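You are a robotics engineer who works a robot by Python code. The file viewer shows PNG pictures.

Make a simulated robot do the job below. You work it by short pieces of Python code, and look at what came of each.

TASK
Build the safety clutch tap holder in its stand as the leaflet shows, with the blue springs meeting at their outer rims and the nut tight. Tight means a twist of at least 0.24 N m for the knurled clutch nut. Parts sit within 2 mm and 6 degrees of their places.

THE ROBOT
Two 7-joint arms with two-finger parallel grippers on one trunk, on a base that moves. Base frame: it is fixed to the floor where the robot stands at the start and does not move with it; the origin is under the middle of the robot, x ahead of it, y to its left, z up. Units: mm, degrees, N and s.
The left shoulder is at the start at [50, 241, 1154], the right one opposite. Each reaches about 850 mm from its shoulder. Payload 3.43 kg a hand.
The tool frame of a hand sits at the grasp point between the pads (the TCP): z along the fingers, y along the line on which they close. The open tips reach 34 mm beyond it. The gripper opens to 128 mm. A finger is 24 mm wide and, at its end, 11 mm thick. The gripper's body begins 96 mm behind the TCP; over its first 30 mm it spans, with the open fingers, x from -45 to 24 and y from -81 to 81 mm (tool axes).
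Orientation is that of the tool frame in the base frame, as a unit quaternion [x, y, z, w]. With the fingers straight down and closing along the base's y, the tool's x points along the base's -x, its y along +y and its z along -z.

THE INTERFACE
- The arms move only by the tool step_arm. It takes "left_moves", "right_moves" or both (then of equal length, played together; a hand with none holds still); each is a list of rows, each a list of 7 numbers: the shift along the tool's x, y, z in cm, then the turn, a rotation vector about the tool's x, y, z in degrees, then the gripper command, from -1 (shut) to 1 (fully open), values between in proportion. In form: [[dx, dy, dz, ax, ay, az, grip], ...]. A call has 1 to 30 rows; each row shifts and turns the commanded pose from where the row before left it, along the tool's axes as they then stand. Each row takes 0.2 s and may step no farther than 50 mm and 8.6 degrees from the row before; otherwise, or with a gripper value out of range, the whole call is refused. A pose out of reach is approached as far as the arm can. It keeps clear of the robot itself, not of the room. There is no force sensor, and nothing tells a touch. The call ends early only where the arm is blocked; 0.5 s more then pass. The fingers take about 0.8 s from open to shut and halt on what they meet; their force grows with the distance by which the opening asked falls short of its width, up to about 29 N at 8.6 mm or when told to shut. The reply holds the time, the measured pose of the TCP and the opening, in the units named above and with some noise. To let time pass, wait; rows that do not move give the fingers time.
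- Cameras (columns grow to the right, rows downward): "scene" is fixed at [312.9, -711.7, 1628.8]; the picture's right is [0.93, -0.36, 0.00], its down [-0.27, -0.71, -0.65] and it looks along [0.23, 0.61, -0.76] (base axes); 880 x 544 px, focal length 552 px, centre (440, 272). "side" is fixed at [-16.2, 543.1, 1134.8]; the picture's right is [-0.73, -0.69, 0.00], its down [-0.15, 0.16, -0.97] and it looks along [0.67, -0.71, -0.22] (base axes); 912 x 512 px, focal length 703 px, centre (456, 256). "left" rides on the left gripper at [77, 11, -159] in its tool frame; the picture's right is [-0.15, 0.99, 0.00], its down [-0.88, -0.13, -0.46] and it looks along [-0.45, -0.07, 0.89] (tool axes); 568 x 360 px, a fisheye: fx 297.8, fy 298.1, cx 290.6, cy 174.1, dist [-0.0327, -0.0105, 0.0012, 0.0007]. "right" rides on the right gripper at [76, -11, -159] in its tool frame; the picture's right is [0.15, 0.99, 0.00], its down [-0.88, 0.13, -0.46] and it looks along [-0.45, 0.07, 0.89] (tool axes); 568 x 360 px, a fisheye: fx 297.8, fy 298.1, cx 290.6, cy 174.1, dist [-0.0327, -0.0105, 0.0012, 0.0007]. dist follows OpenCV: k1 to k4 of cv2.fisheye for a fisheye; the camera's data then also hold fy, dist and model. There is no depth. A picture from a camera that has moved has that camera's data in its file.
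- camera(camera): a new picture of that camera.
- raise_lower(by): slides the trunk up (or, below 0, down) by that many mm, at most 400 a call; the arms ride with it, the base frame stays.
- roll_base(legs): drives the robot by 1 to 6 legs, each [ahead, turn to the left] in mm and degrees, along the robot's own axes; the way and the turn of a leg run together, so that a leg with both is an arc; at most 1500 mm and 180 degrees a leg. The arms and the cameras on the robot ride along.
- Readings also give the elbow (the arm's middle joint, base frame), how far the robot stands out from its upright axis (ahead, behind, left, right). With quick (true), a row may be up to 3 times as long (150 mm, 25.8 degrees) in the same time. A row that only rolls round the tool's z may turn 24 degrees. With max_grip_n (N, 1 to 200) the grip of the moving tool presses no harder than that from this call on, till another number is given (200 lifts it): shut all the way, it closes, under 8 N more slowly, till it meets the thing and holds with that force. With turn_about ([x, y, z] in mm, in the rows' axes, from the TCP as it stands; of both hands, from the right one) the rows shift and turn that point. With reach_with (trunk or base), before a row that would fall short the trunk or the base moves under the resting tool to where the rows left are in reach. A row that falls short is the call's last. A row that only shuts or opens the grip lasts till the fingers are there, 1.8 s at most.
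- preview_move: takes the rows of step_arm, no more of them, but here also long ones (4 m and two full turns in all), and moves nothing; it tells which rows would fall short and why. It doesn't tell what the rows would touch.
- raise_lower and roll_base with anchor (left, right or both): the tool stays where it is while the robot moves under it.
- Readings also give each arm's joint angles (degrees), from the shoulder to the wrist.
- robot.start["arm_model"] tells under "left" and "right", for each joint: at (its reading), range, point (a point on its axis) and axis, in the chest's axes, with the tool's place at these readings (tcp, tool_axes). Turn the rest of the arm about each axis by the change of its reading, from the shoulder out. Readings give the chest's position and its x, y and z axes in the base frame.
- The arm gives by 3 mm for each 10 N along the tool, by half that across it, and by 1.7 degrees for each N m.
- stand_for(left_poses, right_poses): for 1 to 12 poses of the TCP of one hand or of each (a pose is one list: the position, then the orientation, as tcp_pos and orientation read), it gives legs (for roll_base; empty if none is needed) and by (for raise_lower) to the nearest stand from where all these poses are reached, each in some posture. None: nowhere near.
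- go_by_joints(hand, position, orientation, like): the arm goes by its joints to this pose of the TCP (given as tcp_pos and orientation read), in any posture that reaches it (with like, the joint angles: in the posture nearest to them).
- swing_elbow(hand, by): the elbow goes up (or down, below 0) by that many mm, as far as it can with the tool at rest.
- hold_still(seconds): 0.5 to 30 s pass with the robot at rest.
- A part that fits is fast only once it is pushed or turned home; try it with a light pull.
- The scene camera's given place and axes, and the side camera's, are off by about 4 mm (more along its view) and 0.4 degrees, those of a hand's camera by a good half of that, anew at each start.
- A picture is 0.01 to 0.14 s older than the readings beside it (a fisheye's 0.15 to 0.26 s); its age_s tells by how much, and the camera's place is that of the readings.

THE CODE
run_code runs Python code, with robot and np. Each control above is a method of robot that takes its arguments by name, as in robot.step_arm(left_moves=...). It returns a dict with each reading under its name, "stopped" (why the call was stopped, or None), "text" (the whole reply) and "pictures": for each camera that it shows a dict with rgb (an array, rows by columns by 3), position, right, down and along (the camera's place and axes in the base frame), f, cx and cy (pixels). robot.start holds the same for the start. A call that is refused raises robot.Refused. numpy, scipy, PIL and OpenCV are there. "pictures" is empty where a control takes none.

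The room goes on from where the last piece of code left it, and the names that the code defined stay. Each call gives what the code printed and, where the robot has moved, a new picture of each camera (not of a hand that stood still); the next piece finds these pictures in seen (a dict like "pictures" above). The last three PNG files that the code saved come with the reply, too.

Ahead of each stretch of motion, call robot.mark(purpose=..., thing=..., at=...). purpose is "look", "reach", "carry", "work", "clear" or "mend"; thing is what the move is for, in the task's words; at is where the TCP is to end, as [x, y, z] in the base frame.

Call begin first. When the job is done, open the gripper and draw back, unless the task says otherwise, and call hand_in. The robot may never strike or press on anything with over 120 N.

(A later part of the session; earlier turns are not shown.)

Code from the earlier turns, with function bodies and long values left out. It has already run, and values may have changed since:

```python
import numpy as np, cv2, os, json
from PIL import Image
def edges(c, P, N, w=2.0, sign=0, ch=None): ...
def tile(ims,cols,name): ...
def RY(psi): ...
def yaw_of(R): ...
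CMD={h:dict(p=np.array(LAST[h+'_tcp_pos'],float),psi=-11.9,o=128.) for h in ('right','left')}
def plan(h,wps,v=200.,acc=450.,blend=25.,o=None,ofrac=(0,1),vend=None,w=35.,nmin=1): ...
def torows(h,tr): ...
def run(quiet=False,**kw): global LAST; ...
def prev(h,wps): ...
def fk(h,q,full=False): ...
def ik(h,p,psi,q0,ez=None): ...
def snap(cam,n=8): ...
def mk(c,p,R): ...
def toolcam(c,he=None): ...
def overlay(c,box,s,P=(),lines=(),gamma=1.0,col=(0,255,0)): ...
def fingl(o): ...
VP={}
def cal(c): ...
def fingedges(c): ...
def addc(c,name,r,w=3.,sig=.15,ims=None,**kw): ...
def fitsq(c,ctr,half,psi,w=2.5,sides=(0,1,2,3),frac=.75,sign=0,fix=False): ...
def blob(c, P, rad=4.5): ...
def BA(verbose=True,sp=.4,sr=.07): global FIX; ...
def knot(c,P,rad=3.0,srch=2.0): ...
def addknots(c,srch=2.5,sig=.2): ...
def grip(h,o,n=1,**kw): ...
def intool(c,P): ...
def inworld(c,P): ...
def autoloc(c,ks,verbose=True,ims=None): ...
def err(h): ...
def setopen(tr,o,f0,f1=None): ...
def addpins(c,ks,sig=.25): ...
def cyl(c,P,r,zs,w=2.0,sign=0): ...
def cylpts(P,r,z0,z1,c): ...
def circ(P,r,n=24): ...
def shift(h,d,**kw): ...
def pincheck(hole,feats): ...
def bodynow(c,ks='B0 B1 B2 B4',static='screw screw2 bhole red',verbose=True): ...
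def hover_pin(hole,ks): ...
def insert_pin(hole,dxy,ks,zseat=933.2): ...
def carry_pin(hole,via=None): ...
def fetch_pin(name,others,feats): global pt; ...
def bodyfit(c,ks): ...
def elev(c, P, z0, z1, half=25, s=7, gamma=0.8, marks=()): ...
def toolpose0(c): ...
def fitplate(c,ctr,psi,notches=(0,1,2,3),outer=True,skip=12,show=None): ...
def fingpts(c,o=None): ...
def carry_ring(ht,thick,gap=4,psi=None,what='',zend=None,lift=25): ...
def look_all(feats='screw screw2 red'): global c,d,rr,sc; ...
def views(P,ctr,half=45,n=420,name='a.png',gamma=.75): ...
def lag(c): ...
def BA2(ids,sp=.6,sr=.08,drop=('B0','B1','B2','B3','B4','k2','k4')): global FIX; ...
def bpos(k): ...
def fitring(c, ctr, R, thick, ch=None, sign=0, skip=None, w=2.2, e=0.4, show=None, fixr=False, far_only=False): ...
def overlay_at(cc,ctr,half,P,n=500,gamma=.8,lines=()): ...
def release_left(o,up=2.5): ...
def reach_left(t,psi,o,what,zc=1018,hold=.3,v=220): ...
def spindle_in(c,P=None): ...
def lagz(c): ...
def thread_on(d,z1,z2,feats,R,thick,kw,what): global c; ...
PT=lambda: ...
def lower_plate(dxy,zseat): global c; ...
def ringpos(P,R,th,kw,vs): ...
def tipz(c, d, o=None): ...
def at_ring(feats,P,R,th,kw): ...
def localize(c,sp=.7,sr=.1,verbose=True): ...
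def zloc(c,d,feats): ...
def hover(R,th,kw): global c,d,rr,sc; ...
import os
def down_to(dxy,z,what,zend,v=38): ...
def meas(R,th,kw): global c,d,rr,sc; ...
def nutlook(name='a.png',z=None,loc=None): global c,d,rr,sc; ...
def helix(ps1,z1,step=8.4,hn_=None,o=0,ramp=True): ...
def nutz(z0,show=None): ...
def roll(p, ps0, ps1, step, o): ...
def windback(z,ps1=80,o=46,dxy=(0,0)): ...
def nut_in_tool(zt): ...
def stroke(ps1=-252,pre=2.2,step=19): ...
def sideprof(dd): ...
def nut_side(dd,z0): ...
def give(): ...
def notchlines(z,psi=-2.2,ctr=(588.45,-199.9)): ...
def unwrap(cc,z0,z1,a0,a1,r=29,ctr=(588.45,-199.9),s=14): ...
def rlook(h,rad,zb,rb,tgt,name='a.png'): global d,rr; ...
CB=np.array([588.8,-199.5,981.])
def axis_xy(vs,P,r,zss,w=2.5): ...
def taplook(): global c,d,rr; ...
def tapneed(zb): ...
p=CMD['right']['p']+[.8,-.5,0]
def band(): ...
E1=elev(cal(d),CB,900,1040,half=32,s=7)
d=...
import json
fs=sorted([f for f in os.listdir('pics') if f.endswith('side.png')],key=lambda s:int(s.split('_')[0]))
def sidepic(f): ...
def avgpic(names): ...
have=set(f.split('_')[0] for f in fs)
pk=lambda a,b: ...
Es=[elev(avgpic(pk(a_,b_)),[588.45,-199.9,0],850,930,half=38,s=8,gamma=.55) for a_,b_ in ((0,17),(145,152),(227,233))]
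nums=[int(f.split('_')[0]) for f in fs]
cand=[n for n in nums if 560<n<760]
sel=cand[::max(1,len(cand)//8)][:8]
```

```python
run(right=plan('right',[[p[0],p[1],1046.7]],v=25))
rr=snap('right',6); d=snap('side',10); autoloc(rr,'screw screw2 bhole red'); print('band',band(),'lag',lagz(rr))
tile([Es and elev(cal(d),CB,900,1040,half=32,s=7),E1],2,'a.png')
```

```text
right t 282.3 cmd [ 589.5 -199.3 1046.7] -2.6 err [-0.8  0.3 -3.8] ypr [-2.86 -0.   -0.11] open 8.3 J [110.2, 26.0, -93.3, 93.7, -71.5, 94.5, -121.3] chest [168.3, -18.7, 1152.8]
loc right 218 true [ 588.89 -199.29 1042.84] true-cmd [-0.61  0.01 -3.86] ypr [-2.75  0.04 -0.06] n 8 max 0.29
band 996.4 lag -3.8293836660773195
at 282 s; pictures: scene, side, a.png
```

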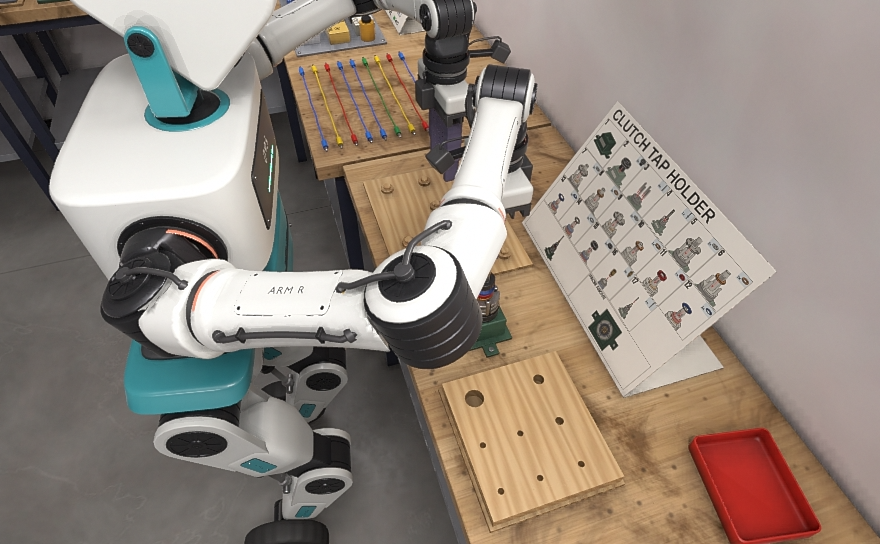

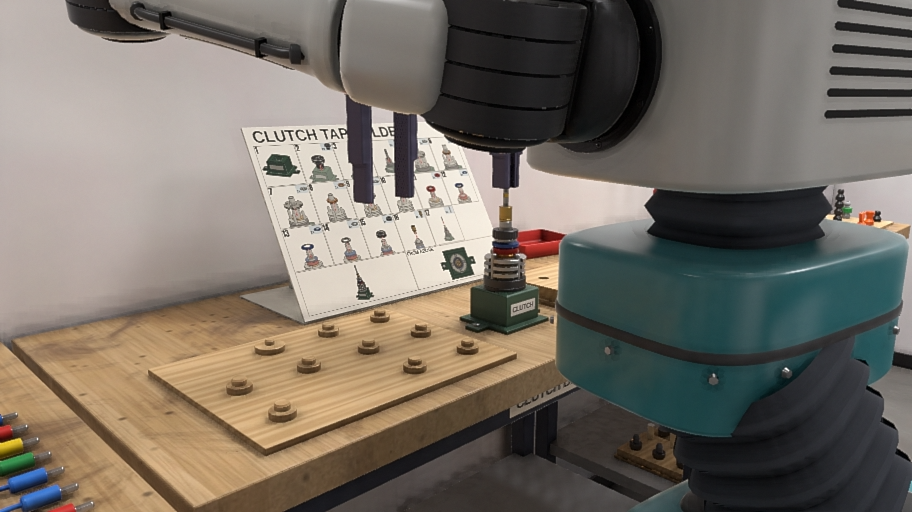

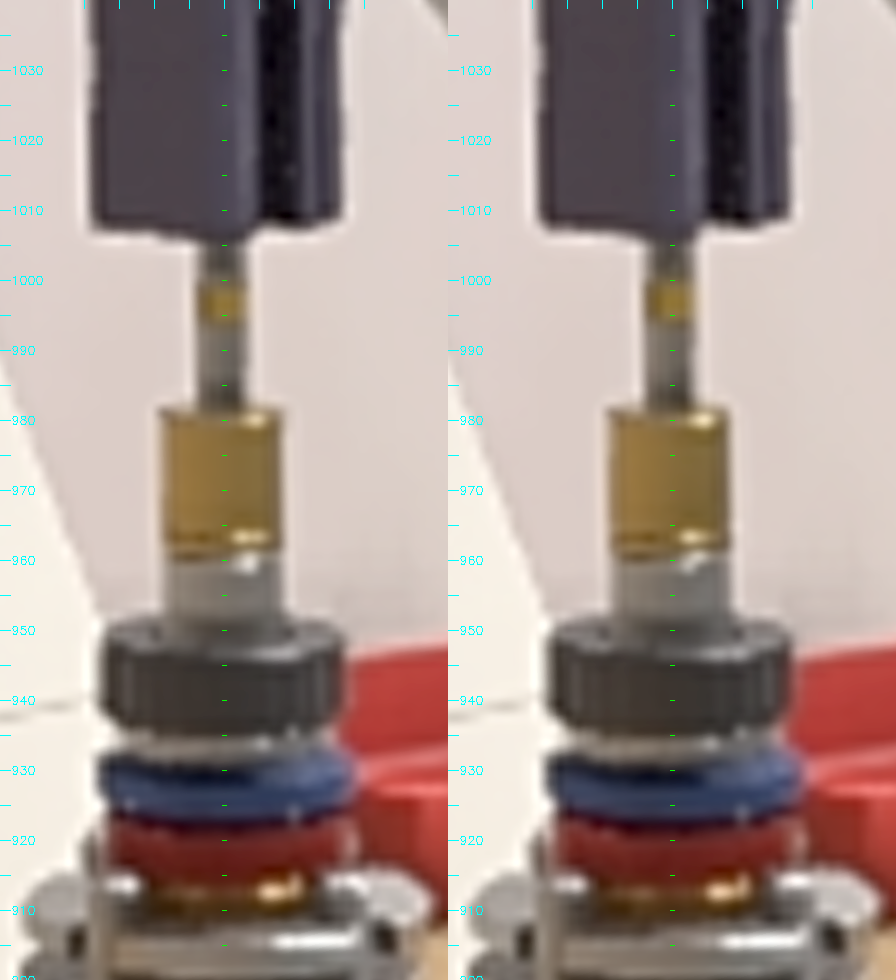

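```python
robot.mark(purpose='clear',thing='tap',at=[615,-420,1075])
p=CMD['right']['p'].copy(); q=np.array([p[0],p[1],1042.8])
pre=[(q,-2.6,0),(q,-2.6,56),(q,-2.6,56),(q,-2.6,56)]
sv=dict(CMD['right']); CMD['right'].update(p=q,o=56); tr=plan('right',[[p[0],p[1],1102],[596,-270,1102],[615,-420,1075]],blend=[15,30],v=200); CMD['right'].update(sv)
run(right=pre+tr)
rr=snap('right',10); d=snap('side',14); sc=snap('scene',12); c=snap('left',10)
autoloc(rr,'screw shole bhole ph2 ph4 ph1 ph3'); VP[c['id']]=VP[193]; autoloc(c,'screw2 red brC plateC washer blueNear',False)
ims=[overlay_at(cal(v),[588.45,-199.9,925],45,PT(),lines=notchlines(912),n=750,gamma=.7) for v in (c,rr,sc,d)]
tile(ims,2,'b.png')
tile([elev(cal(d),[588.45,-199.9,0],850,1060,half=45,s=6)],1,'a.png')
```

```text
right t 286.1 cmd [ 615. -420. 1075.] -2.6 err [-1.9  2.6 -1. ] ypr [-2.75  0.    0.11] open 56.2 J [110.8, 45.1, -93.9, 78.2, -77.6, 103.6, -155.1] chest [167.5, -17.4, 1154.1]
loc right 219 true [ 613.07 -416.76 1073.44] true-cmd [-1.93  3.24 -1.56] ypr [-2.72  0.07  0.13] n 12 max 0.30
at 286 s; pictures: scene, right, side, b.png, a.png
```

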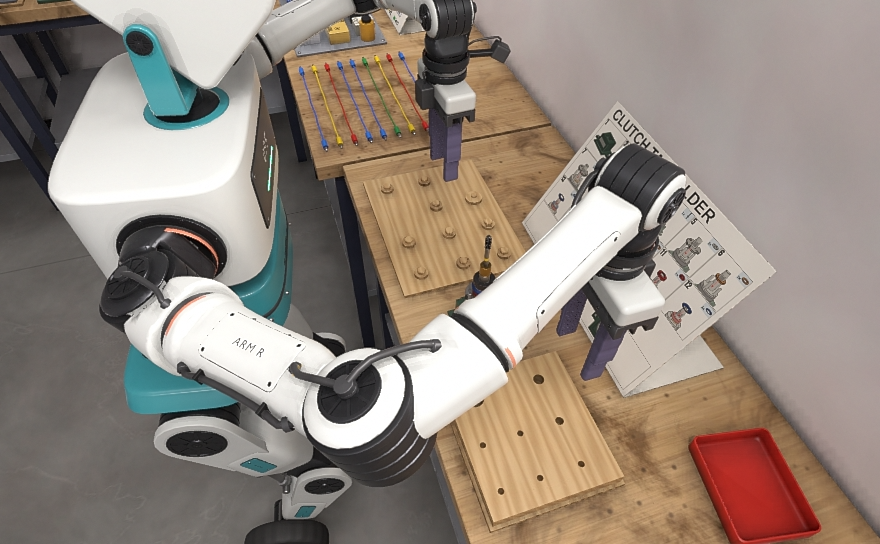

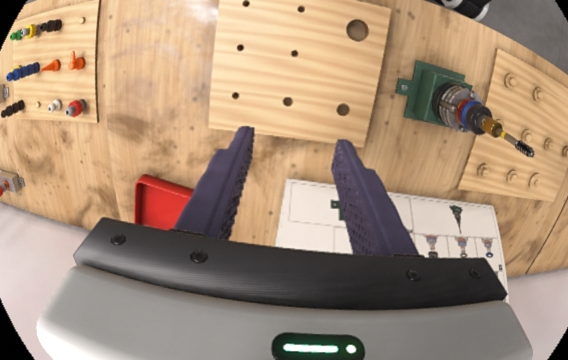

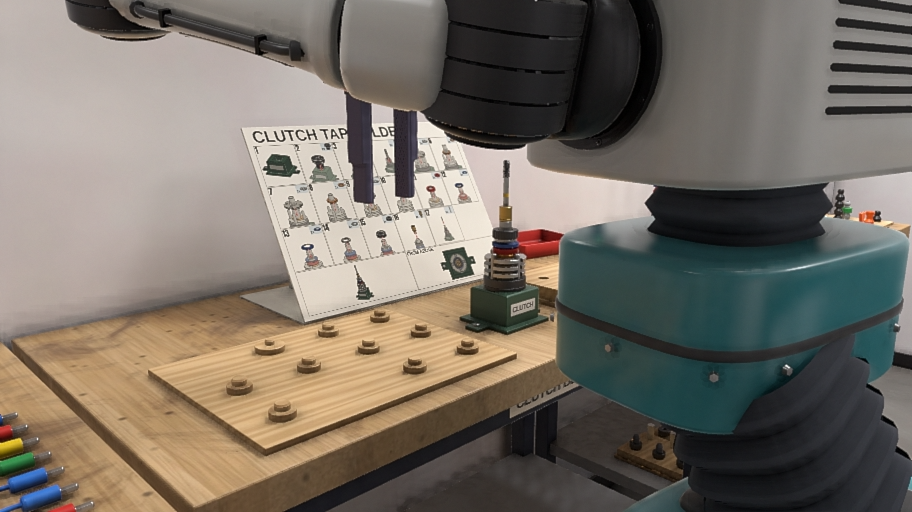

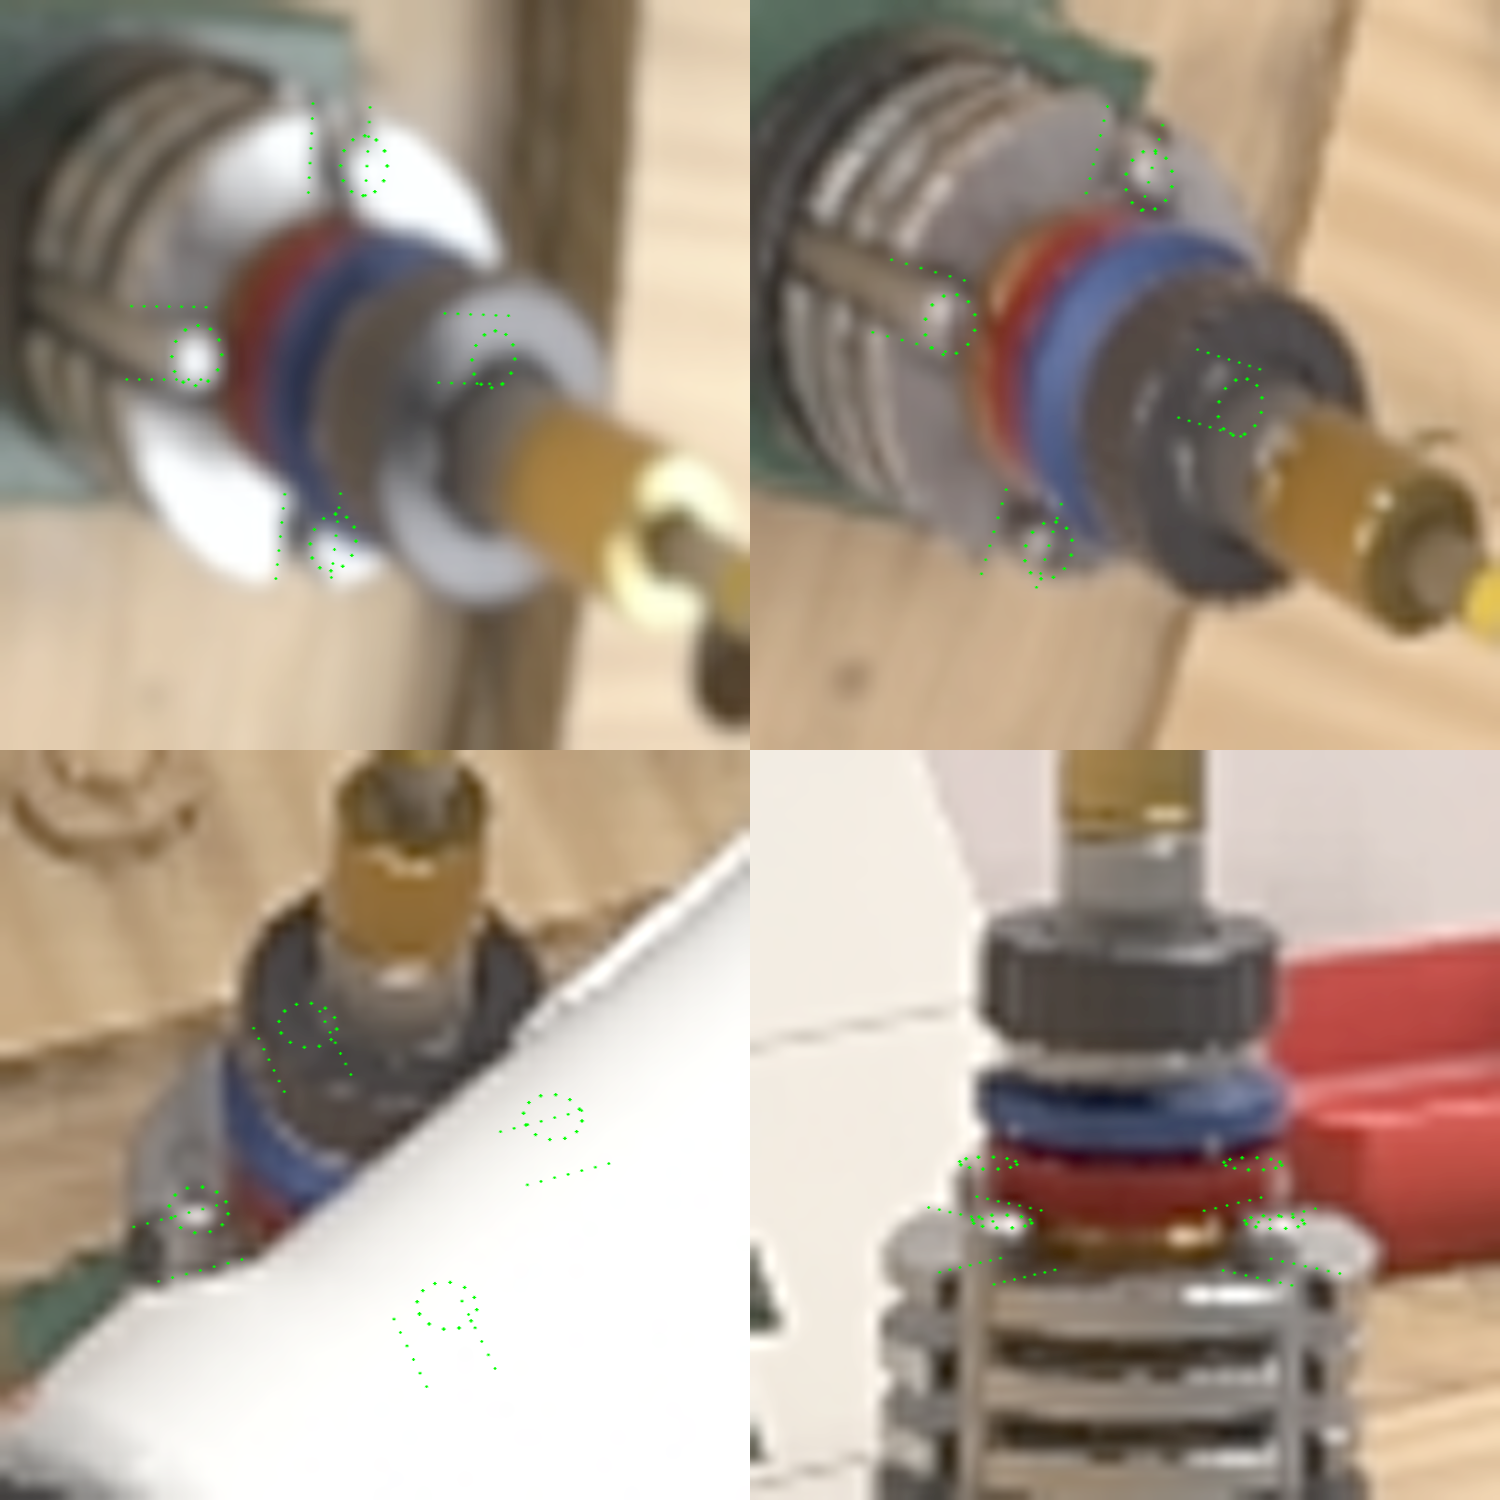

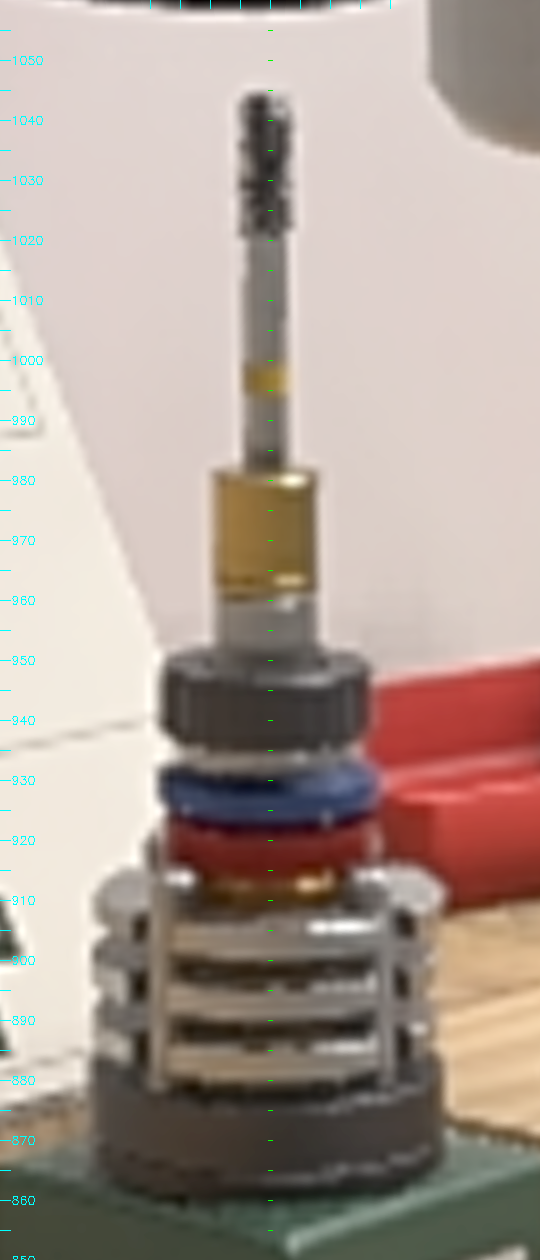

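Request:
hand_in()

```text
Handed in.
```

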